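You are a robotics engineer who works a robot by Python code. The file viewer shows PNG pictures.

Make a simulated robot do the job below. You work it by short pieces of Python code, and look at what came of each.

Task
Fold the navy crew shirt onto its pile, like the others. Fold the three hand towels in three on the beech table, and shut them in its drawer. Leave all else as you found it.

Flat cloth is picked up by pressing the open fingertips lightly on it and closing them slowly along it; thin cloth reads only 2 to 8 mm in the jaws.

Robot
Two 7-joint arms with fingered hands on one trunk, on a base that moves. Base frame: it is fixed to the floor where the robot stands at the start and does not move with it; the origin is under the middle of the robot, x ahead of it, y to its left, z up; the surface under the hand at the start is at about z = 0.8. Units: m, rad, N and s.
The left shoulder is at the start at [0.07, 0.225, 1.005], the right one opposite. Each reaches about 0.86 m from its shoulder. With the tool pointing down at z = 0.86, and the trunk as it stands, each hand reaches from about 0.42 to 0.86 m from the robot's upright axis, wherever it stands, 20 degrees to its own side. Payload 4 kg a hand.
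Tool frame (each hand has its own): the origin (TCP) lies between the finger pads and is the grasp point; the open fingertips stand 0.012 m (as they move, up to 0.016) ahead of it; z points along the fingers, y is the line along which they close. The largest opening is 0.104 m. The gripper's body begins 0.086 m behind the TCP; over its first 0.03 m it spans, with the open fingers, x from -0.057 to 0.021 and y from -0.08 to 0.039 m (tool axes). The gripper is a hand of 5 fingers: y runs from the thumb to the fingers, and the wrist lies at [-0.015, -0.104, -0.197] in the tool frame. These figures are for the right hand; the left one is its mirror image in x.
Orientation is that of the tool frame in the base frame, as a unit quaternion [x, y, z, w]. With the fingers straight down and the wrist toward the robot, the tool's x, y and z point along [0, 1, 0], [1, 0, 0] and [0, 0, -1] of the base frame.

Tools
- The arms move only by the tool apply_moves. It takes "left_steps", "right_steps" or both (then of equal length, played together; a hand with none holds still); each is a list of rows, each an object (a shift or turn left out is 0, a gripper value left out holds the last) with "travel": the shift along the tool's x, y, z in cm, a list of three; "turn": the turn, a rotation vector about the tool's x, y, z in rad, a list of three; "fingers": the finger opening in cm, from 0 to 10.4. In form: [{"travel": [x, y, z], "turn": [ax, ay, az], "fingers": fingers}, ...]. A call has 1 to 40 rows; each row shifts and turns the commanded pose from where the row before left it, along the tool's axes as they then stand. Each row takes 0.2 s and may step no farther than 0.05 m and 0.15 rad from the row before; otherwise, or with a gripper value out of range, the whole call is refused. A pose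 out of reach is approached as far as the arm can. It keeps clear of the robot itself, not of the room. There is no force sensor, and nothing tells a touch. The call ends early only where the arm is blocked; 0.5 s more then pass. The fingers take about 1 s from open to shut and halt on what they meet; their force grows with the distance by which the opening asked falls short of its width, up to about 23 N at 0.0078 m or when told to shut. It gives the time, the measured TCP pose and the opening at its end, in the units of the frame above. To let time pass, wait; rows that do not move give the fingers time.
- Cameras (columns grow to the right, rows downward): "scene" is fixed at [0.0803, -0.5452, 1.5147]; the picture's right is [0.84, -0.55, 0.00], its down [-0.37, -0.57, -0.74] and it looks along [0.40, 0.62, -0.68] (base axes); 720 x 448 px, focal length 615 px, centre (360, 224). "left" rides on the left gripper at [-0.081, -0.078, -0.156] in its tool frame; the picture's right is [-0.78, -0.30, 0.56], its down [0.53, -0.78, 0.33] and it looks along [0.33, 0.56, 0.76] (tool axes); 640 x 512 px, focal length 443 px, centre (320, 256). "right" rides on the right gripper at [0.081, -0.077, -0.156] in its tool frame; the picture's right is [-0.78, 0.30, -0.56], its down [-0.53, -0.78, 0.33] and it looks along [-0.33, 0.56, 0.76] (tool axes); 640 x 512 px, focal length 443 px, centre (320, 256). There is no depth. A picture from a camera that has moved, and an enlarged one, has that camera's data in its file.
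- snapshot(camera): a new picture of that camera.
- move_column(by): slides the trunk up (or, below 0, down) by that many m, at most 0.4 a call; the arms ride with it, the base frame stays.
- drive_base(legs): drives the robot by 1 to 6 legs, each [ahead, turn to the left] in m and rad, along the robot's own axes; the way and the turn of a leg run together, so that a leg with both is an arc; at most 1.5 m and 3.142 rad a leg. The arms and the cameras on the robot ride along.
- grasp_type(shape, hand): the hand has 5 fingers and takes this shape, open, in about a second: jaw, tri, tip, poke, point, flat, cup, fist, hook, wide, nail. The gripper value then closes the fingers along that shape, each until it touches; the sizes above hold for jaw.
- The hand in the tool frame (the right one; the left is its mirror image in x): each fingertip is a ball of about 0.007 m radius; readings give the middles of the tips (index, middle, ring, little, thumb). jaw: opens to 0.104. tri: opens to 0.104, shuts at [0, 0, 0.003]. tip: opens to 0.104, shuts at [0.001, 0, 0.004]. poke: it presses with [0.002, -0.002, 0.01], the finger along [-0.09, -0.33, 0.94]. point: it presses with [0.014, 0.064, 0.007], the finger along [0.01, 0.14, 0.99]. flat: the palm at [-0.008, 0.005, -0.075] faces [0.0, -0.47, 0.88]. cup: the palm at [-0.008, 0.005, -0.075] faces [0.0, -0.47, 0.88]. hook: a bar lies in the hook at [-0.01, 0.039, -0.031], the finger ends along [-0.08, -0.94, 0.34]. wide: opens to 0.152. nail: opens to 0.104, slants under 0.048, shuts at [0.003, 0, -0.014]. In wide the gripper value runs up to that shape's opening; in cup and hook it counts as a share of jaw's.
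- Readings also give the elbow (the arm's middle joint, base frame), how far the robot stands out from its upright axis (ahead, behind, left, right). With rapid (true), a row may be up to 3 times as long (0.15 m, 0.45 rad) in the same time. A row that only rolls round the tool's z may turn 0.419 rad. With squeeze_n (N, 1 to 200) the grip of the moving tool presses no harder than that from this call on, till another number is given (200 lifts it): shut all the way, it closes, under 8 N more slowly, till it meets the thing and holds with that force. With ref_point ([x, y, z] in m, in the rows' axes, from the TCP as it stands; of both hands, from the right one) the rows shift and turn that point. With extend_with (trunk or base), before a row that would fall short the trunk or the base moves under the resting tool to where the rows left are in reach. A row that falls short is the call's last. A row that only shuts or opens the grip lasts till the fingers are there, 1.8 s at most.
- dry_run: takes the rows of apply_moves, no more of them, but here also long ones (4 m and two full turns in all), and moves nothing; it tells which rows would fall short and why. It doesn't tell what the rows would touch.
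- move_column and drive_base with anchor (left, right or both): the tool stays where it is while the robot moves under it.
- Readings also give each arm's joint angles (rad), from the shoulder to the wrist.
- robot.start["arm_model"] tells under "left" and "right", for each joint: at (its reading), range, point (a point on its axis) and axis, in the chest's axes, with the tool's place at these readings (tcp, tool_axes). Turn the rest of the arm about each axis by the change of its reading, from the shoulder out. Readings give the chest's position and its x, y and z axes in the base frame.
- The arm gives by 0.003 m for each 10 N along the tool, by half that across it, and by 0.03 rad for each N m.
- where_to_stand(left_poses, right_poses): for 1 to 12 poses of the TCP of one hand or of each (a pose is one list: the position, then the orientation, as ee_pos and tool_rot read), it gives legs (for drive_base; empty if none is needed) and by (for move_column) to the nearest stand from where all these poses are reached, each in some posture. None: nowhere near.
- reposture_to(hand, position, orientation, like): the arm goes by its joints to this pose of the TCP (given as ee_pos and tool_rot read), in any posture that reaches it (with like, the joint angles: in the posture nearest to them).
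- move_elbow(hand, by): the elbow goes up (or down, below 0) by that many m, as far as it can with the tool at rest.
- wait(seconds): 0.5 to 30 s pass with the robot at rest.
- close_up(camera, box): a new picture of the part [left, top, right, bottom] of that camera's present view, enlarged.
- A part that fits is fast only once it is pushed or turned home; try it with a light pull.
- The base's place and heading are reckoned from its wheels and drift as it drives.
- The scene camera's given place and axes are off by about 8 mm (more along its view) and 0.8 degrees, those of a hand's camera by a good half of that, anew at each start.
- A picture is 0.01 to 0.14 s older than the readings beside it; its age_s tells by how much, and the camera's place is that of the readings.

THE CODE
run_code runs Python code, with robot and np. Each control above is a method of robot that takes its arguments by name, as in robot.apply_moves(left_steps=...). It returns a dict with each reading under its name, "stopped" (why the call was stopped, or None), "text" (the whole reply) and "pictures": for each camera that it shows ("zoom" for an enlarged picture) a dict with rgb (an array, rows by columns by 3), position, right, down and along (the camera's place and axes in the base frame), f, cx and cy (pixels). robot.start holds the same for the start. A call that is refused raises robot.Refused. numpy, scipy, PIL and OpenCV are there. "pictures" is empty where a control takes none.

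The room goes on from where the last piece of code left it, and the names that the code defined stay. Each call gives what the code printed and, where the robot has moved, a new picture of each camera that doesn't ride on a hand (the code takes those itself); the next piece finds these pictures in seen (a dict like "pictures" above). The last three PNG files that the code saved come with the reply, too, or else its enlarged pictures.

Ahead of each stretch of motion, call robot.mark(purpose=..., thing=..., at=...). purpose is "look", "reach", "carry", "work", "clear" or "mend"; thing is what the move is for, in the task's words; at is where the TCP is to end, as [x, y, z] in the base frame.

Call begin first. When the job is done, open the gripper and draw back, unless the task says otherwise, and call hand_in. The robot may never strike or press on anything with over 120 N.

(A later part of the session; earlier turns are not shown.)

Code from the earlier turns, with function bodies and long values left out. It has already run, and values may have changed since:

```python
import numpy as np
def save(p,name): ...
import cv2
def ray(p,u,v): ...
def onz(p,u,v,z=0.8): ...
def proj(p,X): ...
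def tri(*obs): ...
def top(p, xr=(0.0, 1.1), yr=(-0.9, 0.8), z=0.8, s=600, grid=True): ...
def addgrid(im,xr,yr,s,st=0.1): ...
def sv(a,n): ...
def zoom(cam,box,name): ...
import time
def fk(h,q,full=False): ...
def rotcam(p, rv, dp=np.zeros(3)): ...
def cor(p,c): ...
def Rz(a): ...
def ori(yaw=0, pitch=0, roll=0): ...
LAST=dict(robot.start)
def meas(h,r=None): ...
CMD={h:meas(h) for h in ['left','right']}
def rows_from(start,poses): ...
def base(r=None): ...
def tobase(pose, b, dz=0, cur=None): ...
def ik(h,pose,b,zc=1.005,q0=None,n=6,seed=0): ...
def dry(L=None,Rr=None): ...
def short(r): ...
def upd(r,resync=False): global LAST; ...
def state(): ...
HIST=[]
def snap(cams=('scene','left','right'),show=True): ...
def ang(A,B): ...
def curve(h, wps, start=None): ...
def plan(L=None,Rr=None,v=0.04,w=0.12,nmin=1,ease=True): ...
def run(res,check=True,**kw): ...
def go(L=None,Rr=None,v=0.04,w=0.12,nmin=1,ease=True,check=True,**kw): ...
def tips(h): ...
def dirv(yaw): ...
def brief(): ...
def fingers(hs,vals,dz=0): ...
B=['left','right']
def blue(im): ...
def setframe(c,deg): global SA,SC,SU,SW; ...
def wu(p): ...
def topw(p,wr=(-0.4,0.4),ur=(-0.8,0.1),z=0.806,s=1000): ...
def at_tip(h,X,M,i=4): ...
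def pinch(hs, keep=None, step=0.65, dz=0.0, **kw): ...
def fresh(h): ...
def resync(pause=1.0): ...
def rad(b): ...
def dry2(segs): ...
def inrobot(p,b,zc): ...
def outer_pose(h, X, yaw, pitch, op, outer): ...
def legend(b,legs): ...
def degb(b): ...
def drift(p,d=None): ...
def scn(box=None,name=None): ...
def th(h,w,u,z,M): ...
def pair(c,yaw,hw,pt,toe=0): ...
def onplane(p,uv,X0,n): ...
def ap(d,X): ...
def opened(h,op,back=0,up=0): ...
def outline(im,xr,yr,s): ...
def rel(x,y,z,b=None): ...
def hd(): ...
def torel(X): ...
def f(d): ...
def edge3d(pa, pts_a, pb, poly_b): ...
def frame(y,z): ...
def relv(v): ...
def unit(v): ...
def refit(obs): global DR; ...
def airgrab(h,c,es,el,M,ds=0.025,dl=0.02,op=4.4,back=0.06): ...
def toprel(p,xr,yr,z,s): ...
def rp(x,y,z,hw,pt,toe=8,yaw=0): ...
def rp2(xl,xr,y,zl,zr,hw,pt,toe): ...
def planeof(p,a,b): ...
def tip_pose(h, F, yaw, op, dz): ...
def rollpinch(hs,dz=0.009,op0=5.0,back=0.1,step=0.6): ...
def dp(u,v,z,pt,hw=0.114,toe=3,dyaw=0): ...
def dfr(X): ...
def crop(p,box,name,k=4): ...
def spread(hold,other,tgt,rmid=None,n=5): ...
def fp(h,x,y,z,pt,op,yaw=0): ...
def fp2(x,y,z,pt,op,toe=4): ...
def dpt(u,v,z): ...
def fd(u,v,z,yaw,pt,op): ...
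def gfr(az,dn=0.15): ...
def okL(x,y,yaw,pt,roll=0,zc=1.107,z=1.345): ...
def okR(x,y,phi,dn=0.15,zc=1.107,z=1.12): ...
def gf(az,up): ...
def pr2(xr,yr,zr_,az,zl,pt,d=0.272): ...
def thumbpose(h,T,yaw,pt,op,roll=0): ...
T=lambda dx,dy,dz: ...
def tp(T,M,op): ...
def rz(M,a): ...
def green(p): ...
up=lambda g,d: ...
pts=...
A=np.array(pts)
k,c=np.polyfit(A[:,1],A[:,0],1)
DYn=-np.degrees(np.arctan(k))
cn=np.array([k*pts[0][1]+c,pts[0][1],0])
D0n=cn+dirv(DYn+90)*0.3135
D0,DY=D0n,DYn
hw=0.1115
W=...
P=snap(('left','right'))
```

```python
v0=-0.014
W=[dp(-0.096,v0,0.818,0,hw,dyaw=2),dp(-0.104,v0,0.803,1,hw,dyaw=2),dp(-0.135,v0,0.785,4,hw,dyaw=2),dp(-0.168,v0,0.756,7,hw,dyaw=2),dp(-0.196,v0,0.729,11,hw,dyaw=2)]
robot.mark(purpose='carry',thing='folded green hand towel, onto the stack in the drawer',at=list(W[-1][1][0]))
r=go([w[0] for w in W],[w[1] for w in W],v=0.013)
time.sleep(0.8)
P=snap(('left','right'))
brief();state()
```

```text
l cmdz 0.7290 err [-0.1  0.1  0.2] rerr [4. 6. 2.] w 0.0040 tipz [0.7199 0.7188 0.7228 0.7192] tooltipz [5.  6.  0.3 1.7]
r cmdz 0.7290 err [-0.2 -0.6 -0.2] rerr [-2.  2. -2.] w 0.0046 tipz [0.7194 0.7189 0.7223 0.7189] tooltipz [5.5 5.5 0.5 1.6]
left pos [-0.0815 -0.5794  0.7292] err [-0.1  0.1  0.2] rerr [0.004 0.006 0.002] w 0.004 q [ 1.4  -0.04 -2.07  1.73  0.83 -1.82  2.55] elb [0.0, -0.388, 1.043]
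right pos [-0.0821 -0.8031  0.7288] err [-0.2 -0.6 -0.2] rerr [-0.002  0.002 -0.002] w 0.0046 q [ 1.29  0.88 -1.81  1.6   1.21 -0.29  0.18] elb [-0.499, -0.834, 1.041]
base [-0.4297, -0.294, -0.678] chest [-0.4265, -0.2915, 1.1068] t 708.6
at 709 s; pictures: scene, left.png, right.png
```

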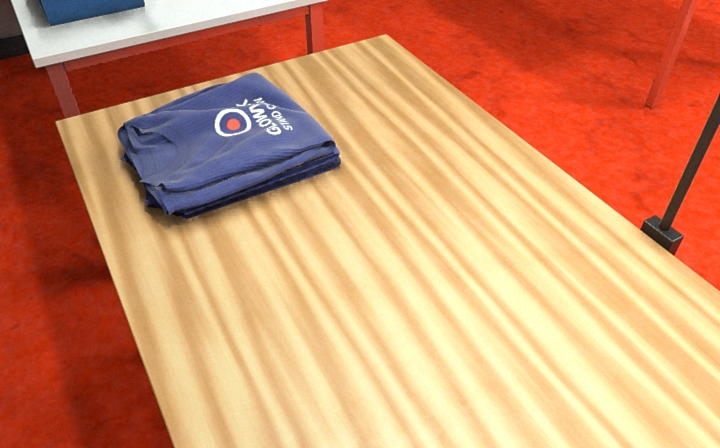

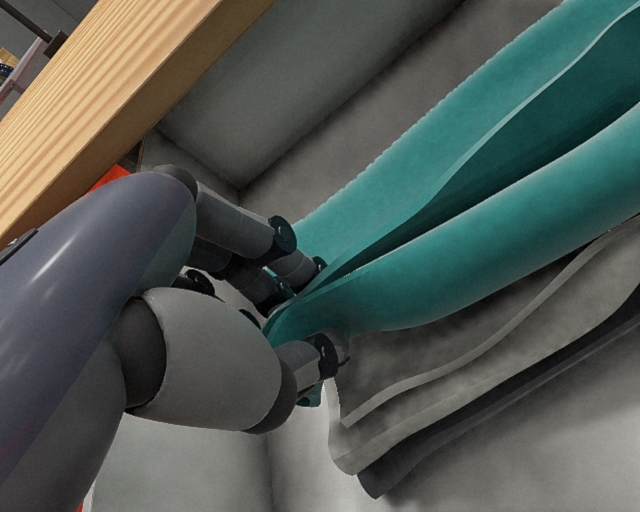

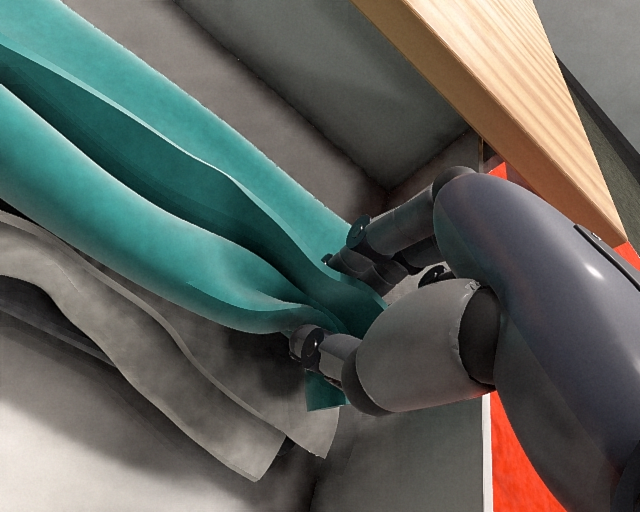

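```python
print('far',[dfr(onz(P['left'],u,v,0.697)) for u,v in [(562,3),(430,112),(296,223)]],[dfr(onz(P['right'],u,v,0.697)) for u,v in [(62,3),(200,106),(350,222)]])
print('white near',[dfr(onz(P['left'],u,v,0.675)) for u,v in [(350,474),(480,396),(638,285)]],[dfr(onz(P['right'],u,v,0.675)) for u,v in [(2,275),(130,390),(257,481)]])
print('grey near',[dfr(onz(P['left'],u,v,0.66)) for u,v in [(376,498),(500,405),(638,315)]],[dfr(onz(P['right'],u,v,0.66)) for u,v in [(2,311),(110,365)]])
print([dfr(t) for t in tips('left')]);print([dfr(t) for t in tips('right')])
```

```text
far [array([-0.0701, -0.0815,  0.697 ]), array([-0.0757,  0.0054,  0.697 ]), array([-0.083 ,  0.1137,  0.697 ])] [array([-0.0832,  0.064 ,  0.697 ]), array([-0.0758, -0.0197,  0.697 ]), array([-0.0691, -0.1382,  0.697 ])]
white near [array([-0.2354,  0.1311,  0.675 ]), array([-0.2301,  0.0591,  0.675 ]), array([-0.2191, -0.0161,  0.675 ])] [array([-0.215 , -0.0115,  0.675 ]), array([-0.2284, -0.0777,  0.675 ]), array([-0.2348, -0.1465,  0.675 ])]
grey near [array([-0.2451,  0.129 ,  0.66  ]), array([-0.2316,  0.0561,  0.66  ]), array([-0.2234, -0.011 ,  0.66  ])] [array([-0.2209, -0.0185,  0.66  ]), array([-0.2175, -0.0662,  0.66  ])]
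[array([-0.185 ,  0.0878,  0.7269]), array([-0.1855,  0.1083,  0.7258]), array([-0.1954,  0.1261,  0.7298]), array([-0.1952,  0.1395,  0.7433]), array([-0.2065,  0.0943,  0.7262])]
[array([-0.1762, -0.1178,  0.7264]), array([-0.1772, -0.1352,  0.7259]), array([-0.1851, -0.1537,  0.7293]), array([-0.1853, -0.1685,  0.7415]), array([-0.1991, -0.122 ,  0.7259])]
at 709 s; pictures: none, as the robot has not moved
```

```python
W=[dp(-0.196-0.0072*k,v0,0.729,11,hw,dyaw=2) for k in range(1,6)]
ops=[1.6,2.8,4.0,5.2,6.5]
robot.mark(purpose='clear',thing='folded green hand towel',at=list(dp(-0.225,v0,0.80,8,hw,dyaw=2)[1][0]))
res={h:[(w[i][0],w[i][1],o) for w,o in zip(W,ops)] for i,h in enumerate(B)}
for h in B: res[h].append(res[h][-1][:2]+(None,))
r=run(res)
time.sleep(0.5)
P=snap(('left','right'))
brief()
```

```text
l cmdz 0.7290 err [ 0.  -0.2  0.2] rerr [1. 3. 2.] w 0.0650 tipz [0.726  0.726  0.73   0.7116] tooltipz [ 3.6  3.7 -0.3  3. ]
r cmdz 0.7290 err [-0.  -0.6 -0.3] rerr [-2.  2. -2.] w 0.0640 tipz [0.7258 0.7248 0.7289 0.7112] tooltipz [3.4 4.4 0.4 2.7]
at 710 s; pictures: scene, left.png, right.png
```

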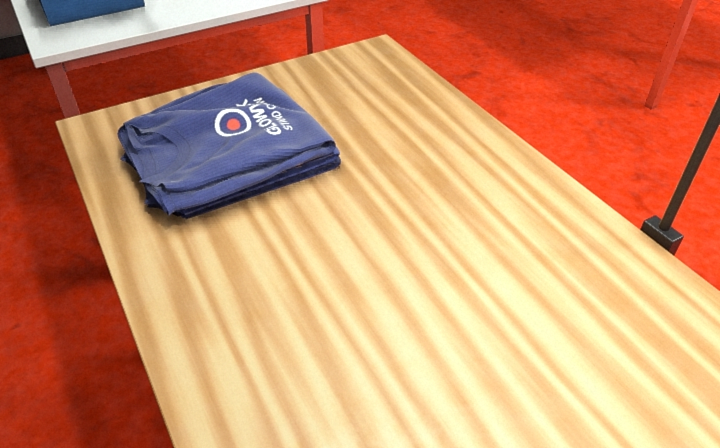

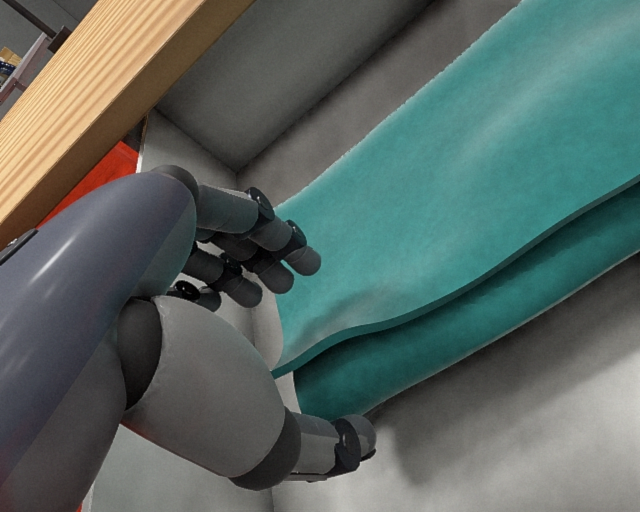

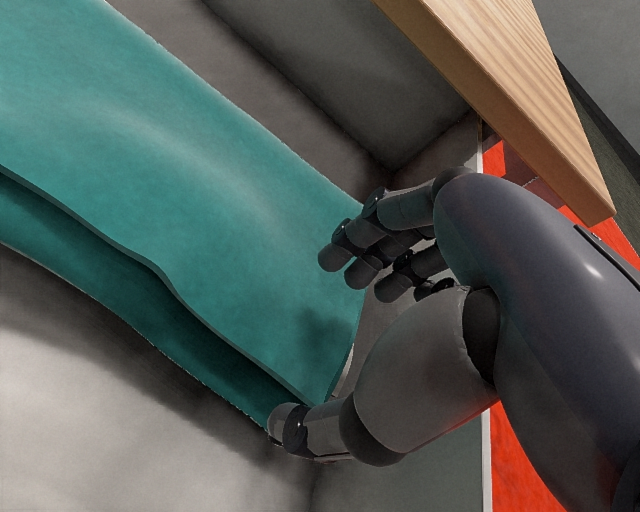

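```python
a=dp(-0.232,v0,0.79,10,hw,dyaw=2);b=dp(-0.25,v0+0.01,0.89,8,0.125,dyaw=-3)
robot.mark(purpose='clear',thing='folded green hand towel',at=list(b[1][0]))
r=go([a[0]+(6.5,),b[0]+(6.0,)],[a[1]+(6.5,),b[1]+(4.0,)],v=0.03)
time.sleep(0.5)
P=snap(('left','right'))
state()
```

```text
left pos [-0.1239 -0.5545  0.8904] err [0.2 0.  0.4] rerr [-0.    -0.001  0.001] w 0.0595 q [ 1.78 -0.01 -1.84  2.06  1.22 -1.91  2.57] elb [0.007, -0.381, 1.173]
right pos [-0.1464 -0.8045  0.8893] err [ 0.  -1.  -0.7] rerr [-0.001 -0.001 -0.003] w 0.0379 q [ 1.62  1.17 -1.75  1.98  1.34 -0.67  0.27] elb [-0.586, -0.833, 1.112]
base [-0.4297, -0.294, -0.678] chest [-0.4262, -0.2916, 1.1077] t 712.4
at 712 s; pictures: scene, left.png, right.png
```

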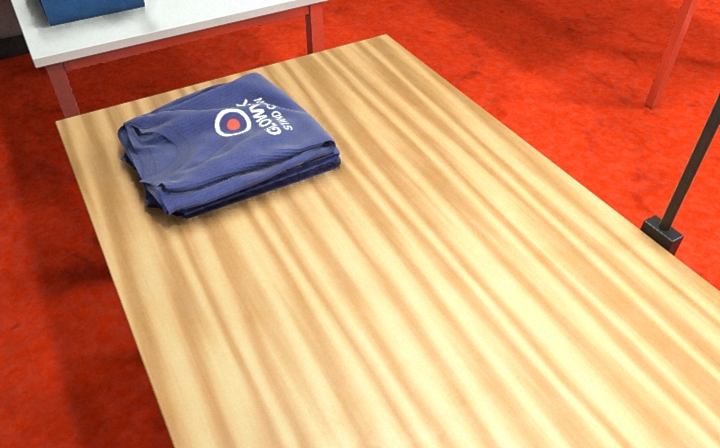

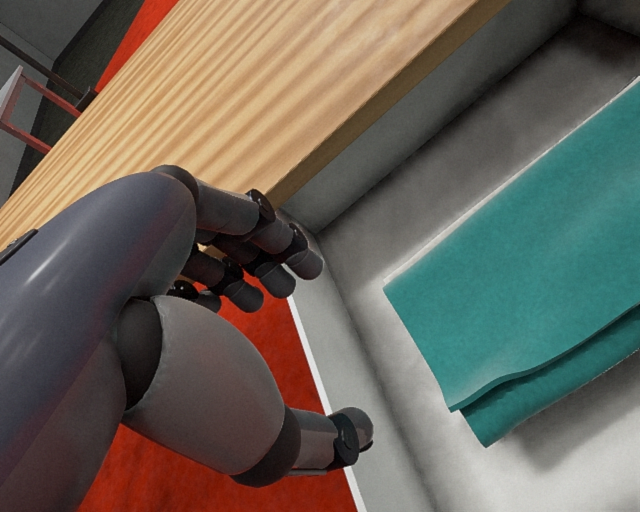

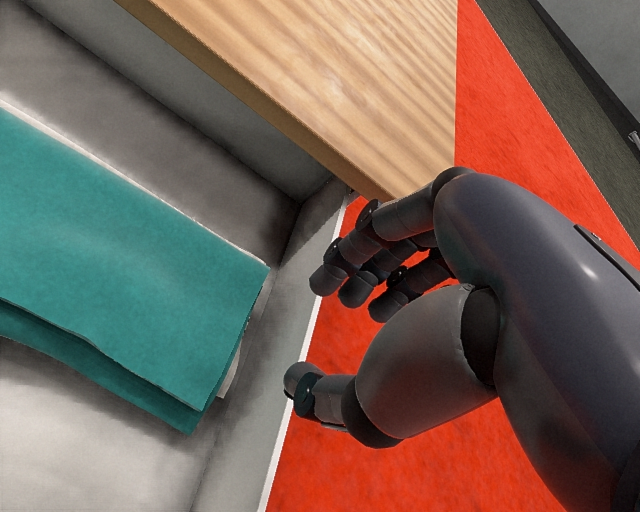

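```python
print([dfr(onz(P['left'],u,v,0.692)) for u,v in [(383,289),(487,447)]],[dfr(onz(P['right'],u,v,0.692)) for u,v in [(269,268),(190,435)]])
print('hem',dfr(onz(P['left'],449,408,0.71)),dfr(onz(P['right'],200,412,0.71)))
# cabinet beside the table
Hh=[h for h in HIST if 'right' in h and 'scene' in h][-1]
print('cabinet foot',onz(Hh['right'],492,128,0.0),onz(Hh['right'],530,188,0.0))
for yw in [0,-15,-25]:
  for u,z,pt in [(-0.40,0.745,45),(-0.37,0.742,48),(-0.2,0.742,50),(-0.012,0.742,52)]:
    po=(dpt(u,0,z),ori(DY+yw,pt));q,e,m=ik('right',po,base(),1.107,LAST['right_joint angles'])
    print(yw,u,q.round(2),round(e,4),round(m,2))
```

```text
[array([-0.093 ,  0.1373,  0.692 ]), array([-0.2589,  0.1266,  0.692 ])] [array([-0.0786, -0.1663,  0.692 ]), array([-0.2544, -0.1555,  0.692 ])]
hem [-0.2288  0.1325  0.71  ] [-0.2424 -0.1503  0.71  ]
cabinet foot [ 1.17116373 -3.17857648  0.        ] [ 0.76343371 -3.34723361  0.        ]
0 -0.4 [ 0.79  1.35 -2.03  2.15  1.45  0.87 -0.64] 0.0 0.36
0 -0.37 [ 0.85  1.25 -2.07  2.1   1.49  0.92 -0.65] 0.0 0.42
0 -0.2 [ 0.42  0.85 -1.2   1.84  1.68  0.43 -0.9 ] 0.0 0.67
0 -0.012 [ 0.48  0.2  -0.74  1.24 -0.14  0.08  0.6 ] 0.0 0.61
-15 -0.4 [ 0.72  1.25 -2.07  2.24  1.74  1.16 -0.94] 0.0 0.28
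-15 -0.37 [ 0.72  1.16 -2.02  2.18  1.77  1.18 -0.94] 0.0 0.34
-15 -0.2 [ 0.13  0.65 -0.89  1.91 -1.15 -0.53  1.69] 0.0 0.6
-15 -0.012 [ 0.58  0.25 -1.08  1.3  -1.17 -0.5   1.84] 0.0 0.65
-25 -0.4 [ 0.67  1.14 -2.07  2.27  1.88  1.39 -1.06] 0.0 0.24
-25 -0.37 [ 0.48  1.09 -1.79  2.2   1.86  1.31 -1.1 ] 0.0 0.31
-25 -0.2 [ 0.08  0.55 -0.88  1.92 -1.13 -0.72  1.57] 0.0 0.59
-25 -0.012 [ 0.69  0.23 -1.3   1.29 -0.99 -0.84  1.83] 0.0 0.63
at 712 s; pictures: none, as the robot has not moved
```

```python
Rw=[(dpt(-0.33,-0.09,0.885),ori(DY,20),2.6),(dpt(-0.41,-0.03,0.825),ori(DY,38),1.2),(dpt(-0.398,0,0.745),ori(DY,47),0.5)]
Lw=[(dpt(-0.20,0.19,0.93),ori(DY-15,10),5.0),(dpt(-0.15,0.25,0.95),ori(DY-25,12),4.0)]
pl=plan(Lw,Rw,v=0.03)
d=robot.dry_run(**{h+'_steps':rows_from(CMD[h],o) for h,o in pl.items()});print(d['text'][:600])
robot.mark(purpose='reach',thing='drawer of the beech table',at=list(Rw[-1][0]))
r=run(pl)
time.sleep(0.5)
P=snap(('left','right'))
state()
```

```text
left hand would fall short: row 11, 12, 13, 14 (row 11: joint 4 at its end (1 is at the shoulder); short by 0.011 m and 0.017 rad; the last pose is in reach with the trunk moved by -0.1 m; with extend_with the robot looks for a place from which the rows are in reach)
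left fingertips at the last pose, as now bent (base frame): [[0.004, -0.451, 0.954], [0.012, -0.436, 0.954], [0.019, -0.42, 0.958], [0.025, -0.408, 0.97], [-0.058, -0.412, 0.94]]
right fingertips at the last pose, as now bent (base frame): [[-0.263, -0.665, 0.76], [-0.262, -0.682, 0.763], [-0.265, -0.699, 0.765], [-0.273, -0.712, 
DRY: left hand would fall short: row 11, 12, 13, 14 (row 11: joint 4 at its end (1 is at the shoulder); short by 0.011 m and 0.017 rad; the last pose is in reach with the trunk moved by -0.1 m; with extend_with the robot looks for a place from which the rows are in reach)
left pos [-0.1239 -0.5545  0.8904] err [0.2 0.  0.4] rerr [-0.    -0.001  0.001] w 0.0595 q [ 1.78 -0.01 -1.84  2.06  1.22 -1.91  2.57] elb [0.007, -0.381, 1.173]
right pos [-0.1464 -0.8045  0.8893] err [ 0.  -1.  -0.7] rerr [-0.001 -0.001 -0.003] w 0.0379 q [ 1.62  1.17 -1.75  1.98  1.34 -0.67  0.27] elb [-0.586, -0.833, 1.112]
base [-0.4297, -0.294, -0.678] chest [-0.4262, -0.2916, 1.1077] t 712.4
at 712 s; pictures: scene, left.png, right.png
```

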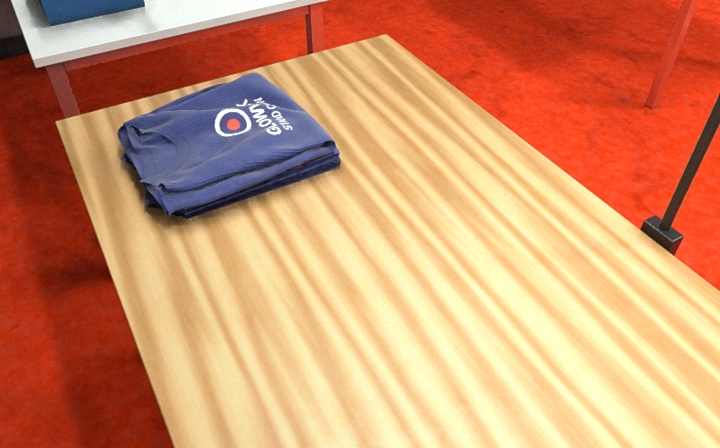

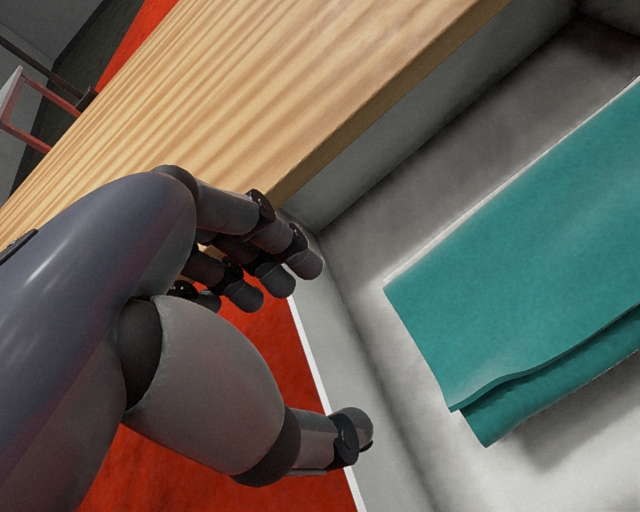

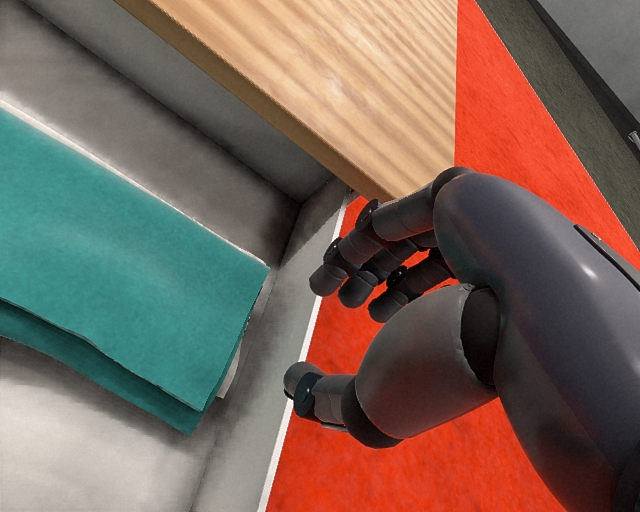

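```python
Lw=[(dpt(-0.17,0.18,0.915),ori(DY-14,8),5.0),(dpt(-0.08,0.225,0.93),ori(DY-22,8),4.0)]
pl=plan(Lw,Rw,v=0.03)
robot.mark(purpose='reach',thing='drawer of the beech table',at=list(Rw[-1][0]))
r=run(pl)
time.sleep(0.5)
P=snap(('left','right'))
state()
```

```text
left pos [ 0.0433 -0.4563  0.9297] err [ 0.2  0.2 -0.3] rerr [0.003 0.004 0.001] w 0.0409 q [ 2.04  0.76 -2.06  2.36  0.94 -1.46  1.95] elb [0.082, -0.138, 1.213]
right pos [-0.2831 -0.6697  0.7445] err [-0.1 -0.2 -0.5] rerr [-0.001 -0.005  0.001] w 0.0072 q [ 0.76  1.34 -2.02  2.12 -1.75 -0.91  2.55] elb [-0.668, -0.793, 1.035]
base [-0.4297, -0.294, -0.678] chest [-0.4265, -0.2913, 1.1075] t 718.5
at 718 s; pictures: scene, left.png, right.png
```

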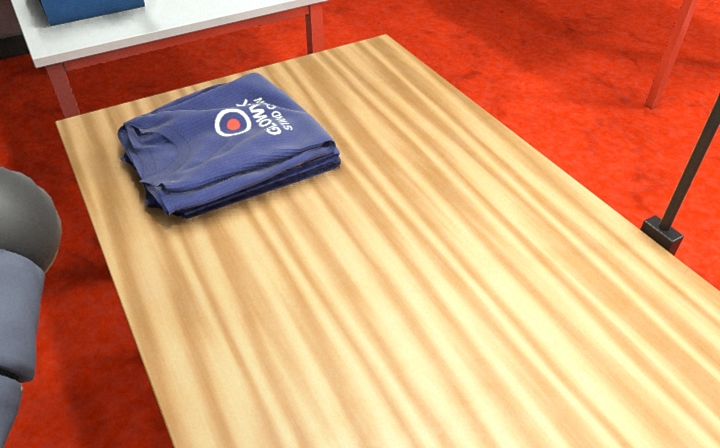

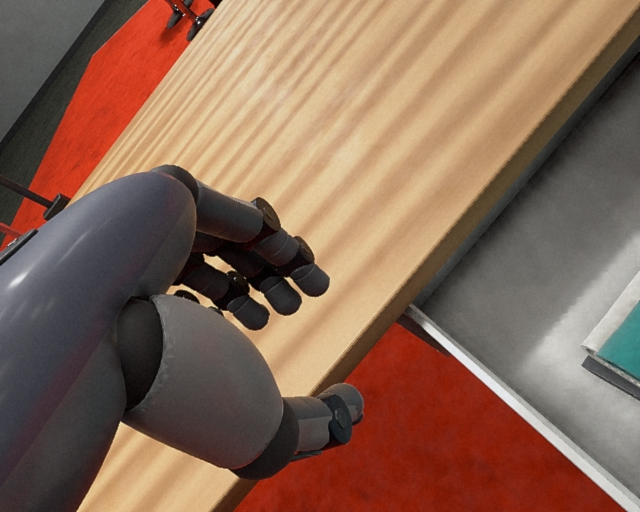

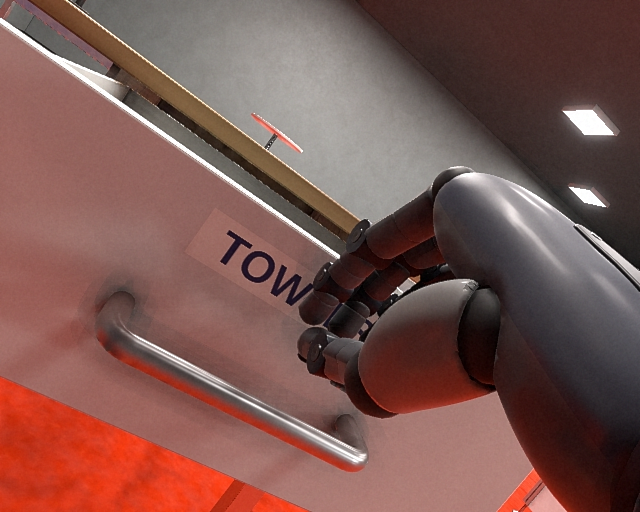

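```python
f1=onz(P['right'],120,306,0.698);f2=onz(P['right'],348,426,0.698);print(dfr(f1),dfr(f2))
print('bar',dfr(onz(P['right'],150,360,0.698)),dfr(onz(P['right'],320,445,0.698)))
print('bottom',dfr(onz(P['right'],2,377,0.64)),dfr(onz(P['right'],310,511,0.64)))
print([dfr(t) for t in tips('right')]);print(dfr(P['right']['position']))
print('table edge',dfr(onz(P['left'],310,395,0.8)),dfr(onz(P['left'],638,14,0.8)))
Rw=[(dpt(-0.365,0,0.745),ori(DY,47)),(dpt(-0.2,0,0.744),ori(DY,50)),(dpt(-0.012,0,0.742),ori(DY,53))]
pl=plan(None,Rw,v=0.024)
d=robot.dry_run(**{h+'_steps':rows_from(CMD[h],o) for h,o in pl.items()});print(len(pl['right']),d['text'][:900])
```

```text
[-0.3611  0.0717  0.698 ] [-0.359  -0.0678  0.698 ]
bar [-0.3921  0.0513  0.698 ] [-0.3917 -0.0385  0.698 ]
bottom [-0.3593  0.0964  0.64  ] [-0.3594 -0.0839  0.64  ]
[array([-0.3898,  0.0057,  0.7486]), array([-0.3898, -0.0118,  0.7494]), array([-0.3907, -0.0284,  0.752 ]), array([-0.399 , -0.0433,  0.7609]), array([-4.013e-01, -2.000e-04,  7.396e-01])]
[-0.5646  0.0805  0.7929]
table edge [0.0008 0.2956 0.8   ] [-0.0014 -0.069   0.8   ]
21 every row is in reach
right fingertips at the last pose, as now bent (base frame): [[0.11, -0.679, 0.747], [0.11, -0.696, 0.748], [0.108, -0.713, 0.75], [0.099, -0.728, 0.759], [0.1, -0.685, 0.737]]
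at 718 s; pictures: scene
```

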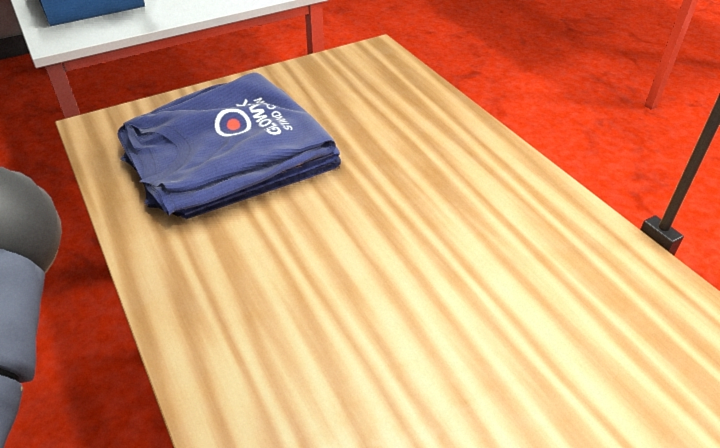

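```python
robot.mark(purpose='work',thing='drawer of the beech table: push it shut',at=list(dpt(-0.019,0,0.742)))
r=go(None,[(dpt(-0.372,0,0.745),ori(DY,47))],v=0.01,ease=False)
Rw=[(dpt(-0.2,0,0.744),ori(DY,50)),(dpt(-0.033,0,0.742),ori(DY,53))]
r=go(None,Rw,v=0.022)
time.sleep(0.6)
P=snap(('left','right'))
state();print([dfr(t) for t in tips('right')])
```

```text
left pos [ 0.0431 -0.4563  0.9297] err [ 0.   0.2 -0.3] rerr [0.003 0.004 0.004] w 0.0409 q [ 2.04  0.76 -2.06  2.36  0.94 -1.46  1.94] elb [0.082, -0.138, 1.212]
right pos [ 0.0817 -0.6838  0.7423] err [-0.  -0.7  0.3] rerr [-0.003 -0.003 -0.005] w 0.0046 q [ 0.96  0.45 -1.7   1.32 -1.34 -0.62  2.51] elb [-0.399, -0.765, 0.929]
base [-0.4297, -0.294, -0.678] chest [-0.4265, -0.2912, 1.106] t 724.0
[array([-0.0248,  0.0055,  0.7473]), array([-0.0232, -0.012 ,  0.7477]), array([-0.0266, -0.0291,  0.7506]), array([-0.0359, -0.0439,  0.7586]), array([-0.0359, -0.0011,  0.7325])]
at 724 s; pictures: scene, left.png, right.png
```

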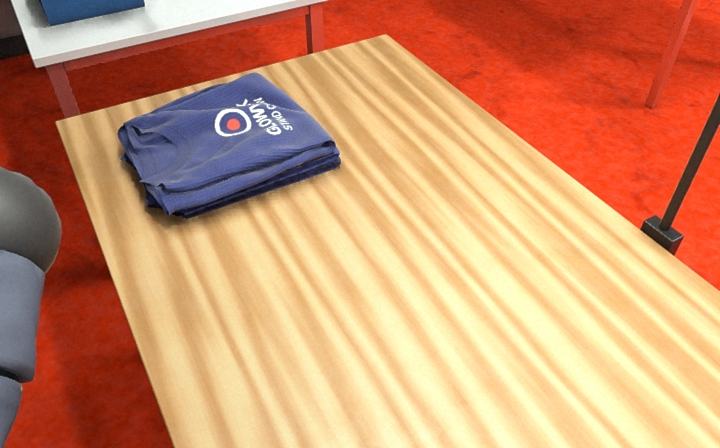

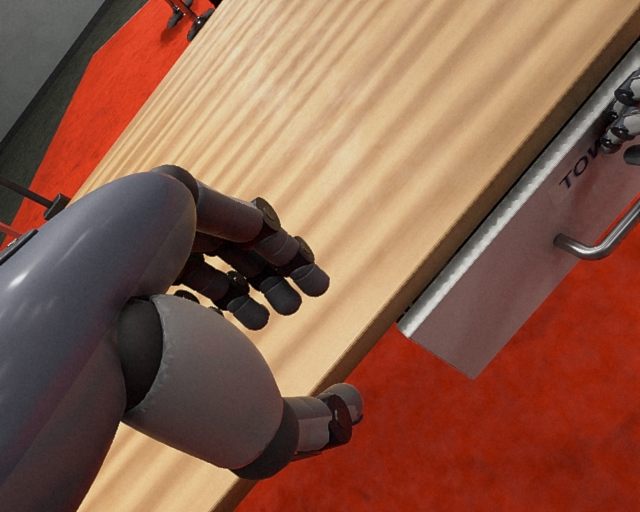

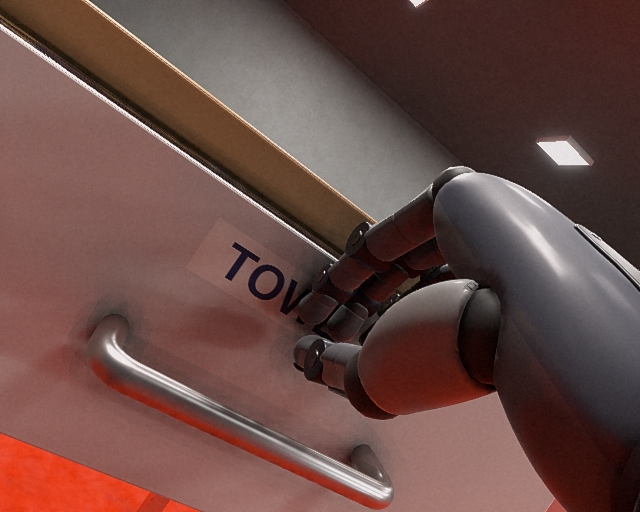

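```python
robot.mark(purpose='work',thing='drawer of the beech table: push it shut',at=list(dpt(-0.015,0,0.742)))
r=go(None,[(dpt(-0.0155,0,0.742),ori(DY,53))],v=0.005,ease=False)
time.sleep(0.6)
P=snap(('left','right'))
brief();print([dfr(t) for t in tips('right')])
f1=onz(P['right'],110,329,0.698);print(dfr(f1))
```

```text
l cmdz 0.9300 err [-0.1  0.3 -0.2] rerr [3. 4. 4.] w 0.0409 tipz [0.9221 0.9224 0.9258 0.917 ] tooltipz [4.3 4.1 0.8 2.1]
r cmdz 0.7420 err [-1.2 -1.3  0.4] rerr [-4. -5. -6.] w 0.0046 tipz [0.7404 0.7408 0.7437 0.7256] tooltipz [3.5 4.7 0.3 3.6]
[array([-0.0085,  0.0049,  0.7474]), array([-0.0069, -0.0126,  0.7478]), array([-0.0103, -0.0296,  0.7507]), array([-0.0196, -0.0445,  0.7588]), array([-0.0195, -0.0017,  0.7326])]
[2.00e-04 6.94e-02 6.98e-01]
at 725 s; pictures: scene, left.png, right.png
```

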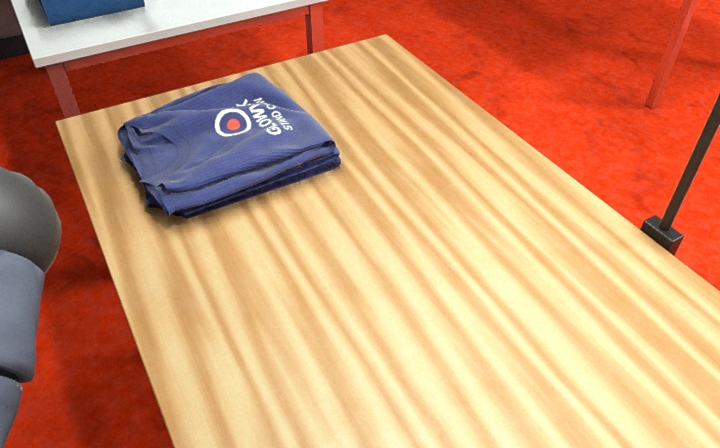

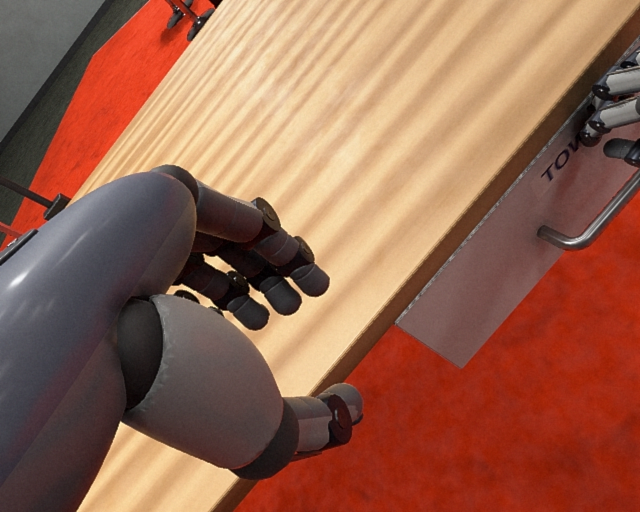

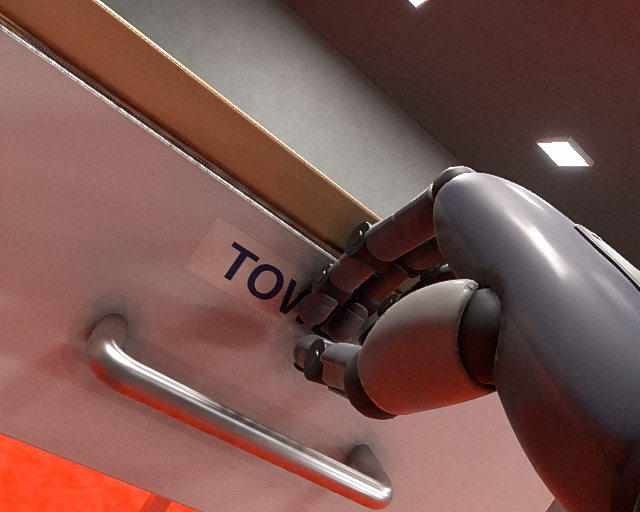

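```python
p0=meas('right')[0]
robot.mark(purpose='work',thing='drawer of the beech table: push it shut',at=list(dpt(-0.0122,0,0.742)))
r=go(None,[(dpt(-0.0122,0,0.742),ori(DY,53))],v=0.005,ease=False)
time.sleep(0.6)
P1=P;P=snap(('left','right'),show=False)
brief();print((meas('right')[0]-p0)*1000)
a=np.asarray(P1['left']['rgb']);b=np.asarray(P['left']['rgb'])
sv(cv2.resize(np.hstack([a[200:400,380:620],b[200:400,380:620]]).astype(np.uint8),None,fx=2.5,fy=2.5,interpolation=cv2.INTER_CUBIC),'a.png')
ga=cv2.cvtColor(a.astype(np.uint8),cv2.COLOR_RGB2GRAY).astype(np.float32);gb=cv2.cvtColor(b.astype(np.uint8),cv2.COLOR_RGB2GRAY).astype(np.float32)
print(cv2.phaseCorrelate(ga[210:274,530:594],gb[210:274,530:594]))
```

```text
l cmdz 0.9300 err [-0.8  0.2  0.3] rerr [2. 3. 1.] w 0.0409 tipz [0.9227 0.9229 0.9263 0.9175] tooltipz [4.3 4.1 0.8 2.1]
r cmdz 0.7420 err [-3.1 -1.1  1.3] rerr [-5. -7. -8.] w 0.0045 tipz [0.7413 0.7395 0.7447 0.7264] tooltipz [3.5 4.3 0.3 3.6]
[1.4 0.1 0.9]
((-0.4977011979182464, -0.19639822896898806), 0.8938584455754608)
at 726 s; pictures: scene, a.png
```

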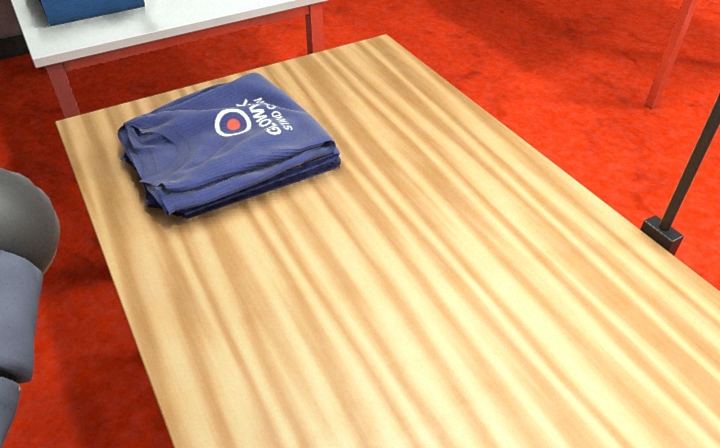

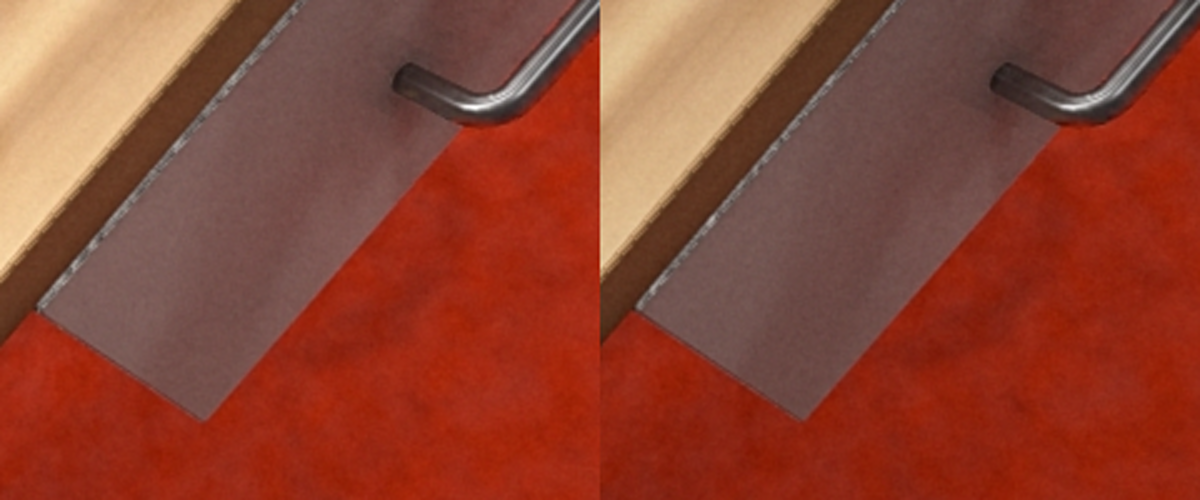

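```python
Rw=[(dpt(-0.06,0,0.752),ori(DY,53),0.5),(dpt(-0.13,-0.005,0.79),ori(DY,51),4.0),(dpt(-0.20,-0.015,0.83),ori(DY,48),8.0)]
pL,ML=CMD['left']
Lw=[(pL+[0,0,0.02],ML,8.0)]
robot.mark(purpose='clear',thing='drawer of the beech table',at=list(Rw[-1][0]))
r=go(Lw,Rw,v=0.03)
time.sleep(1.0)
P=snap()
state()
```

```text
left pos [ 0.0431 -0.4563  0.9504] err [0.  0.2 0.4] rerr [0.001 0.003 0.004] w 0.0772 q [ 2.08  0.77 -2.02  2.36  1.   -1.47  1.9 ] elb [0.078, -0.132, 1.221]
right pos [-0.0865 -0.6916  0.8298] err [-0.8  0.3 -0.2] rerr [-0.005 -0.003 -0.004] w 0.08 q [ 1.05  1.02 -1.74  2.08 -1.   -0.62  2.12] elb [-0.559, -0.823, 1.009]
base [-0.4297, -0.294, -0.678] chest [-0.4265, -0.2911, 1.1067] t 727.9
at 728 s; pictures: scene, scene.png, left.png, right.png
```

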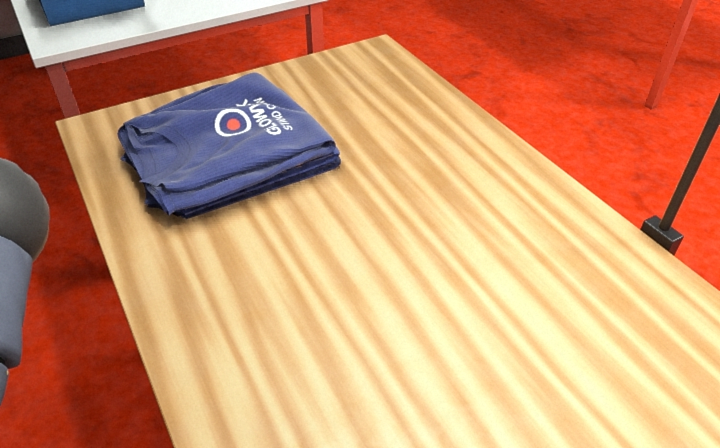

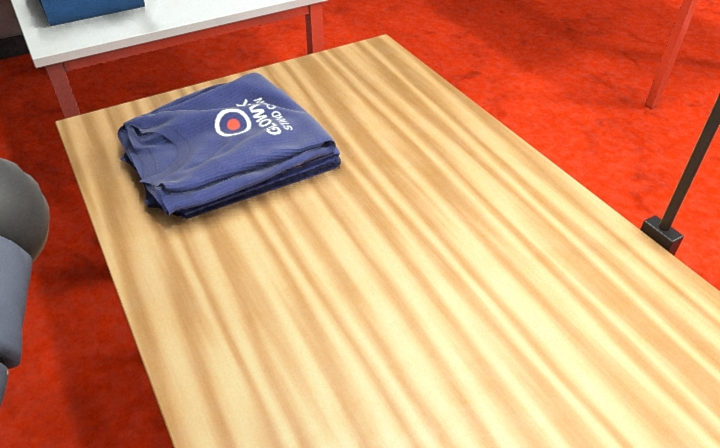

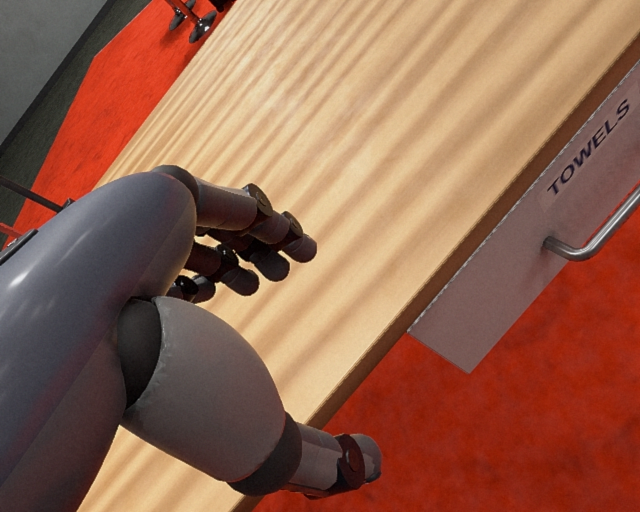

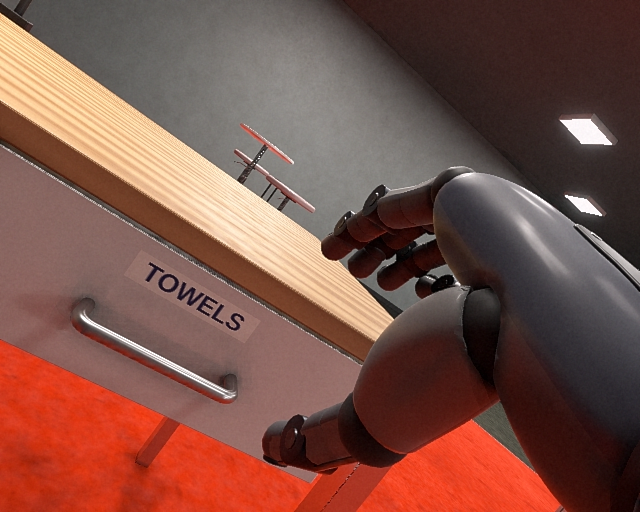

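```python
s0=robot.start['pictures']['scene']
sv(np.vstack([np.asarray(s0['rgb']),np.asarray(P['scene']['rgb'])]).astype(np.uint8),'a.png')
zs=zoom('scene',[90,55,370,229],'b.png')
print('front',dfr(onz(P['left'],546,242,0.698)),dfr(onz(P['right'],85,307,0.698)))
```

```text
front [0.001  0.0701 0.698 ] [-0.0047  0.0702  0.698 ]
at 728 s; pictures: a.png, b.png
```

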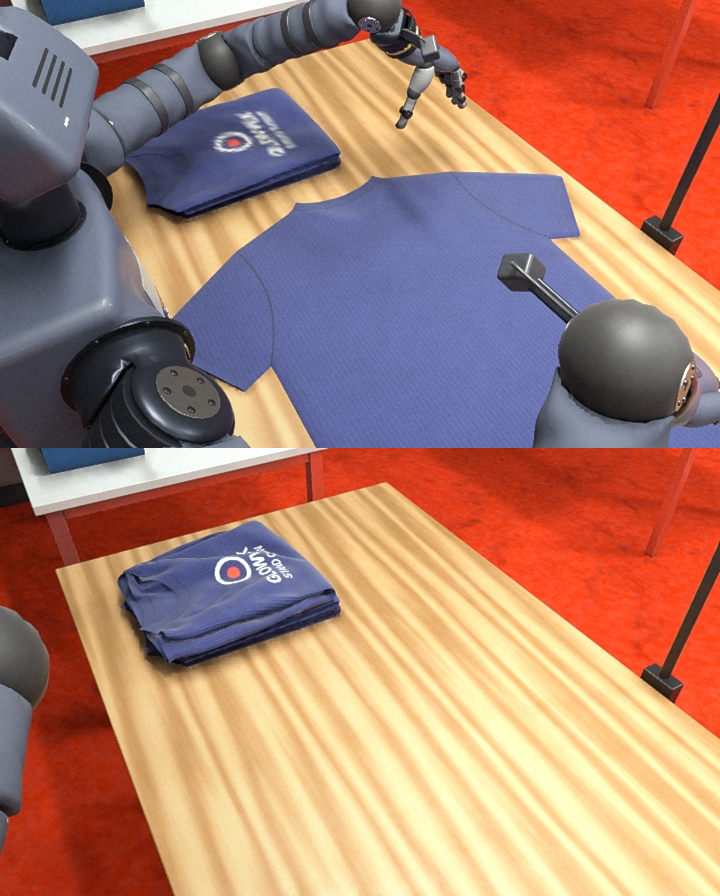

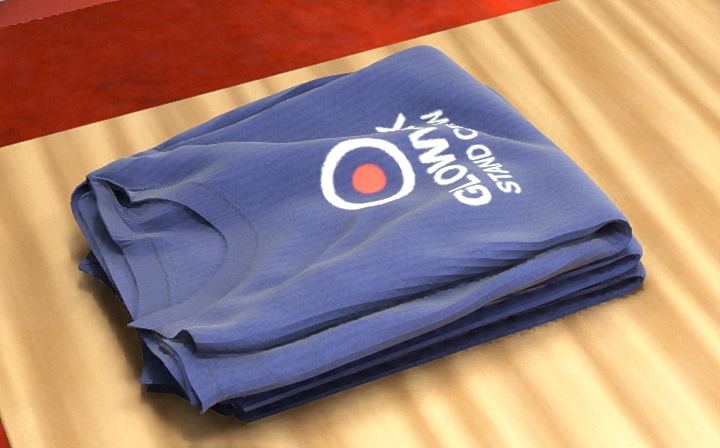

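Request:
hand_in()

```text
Handed in.
```

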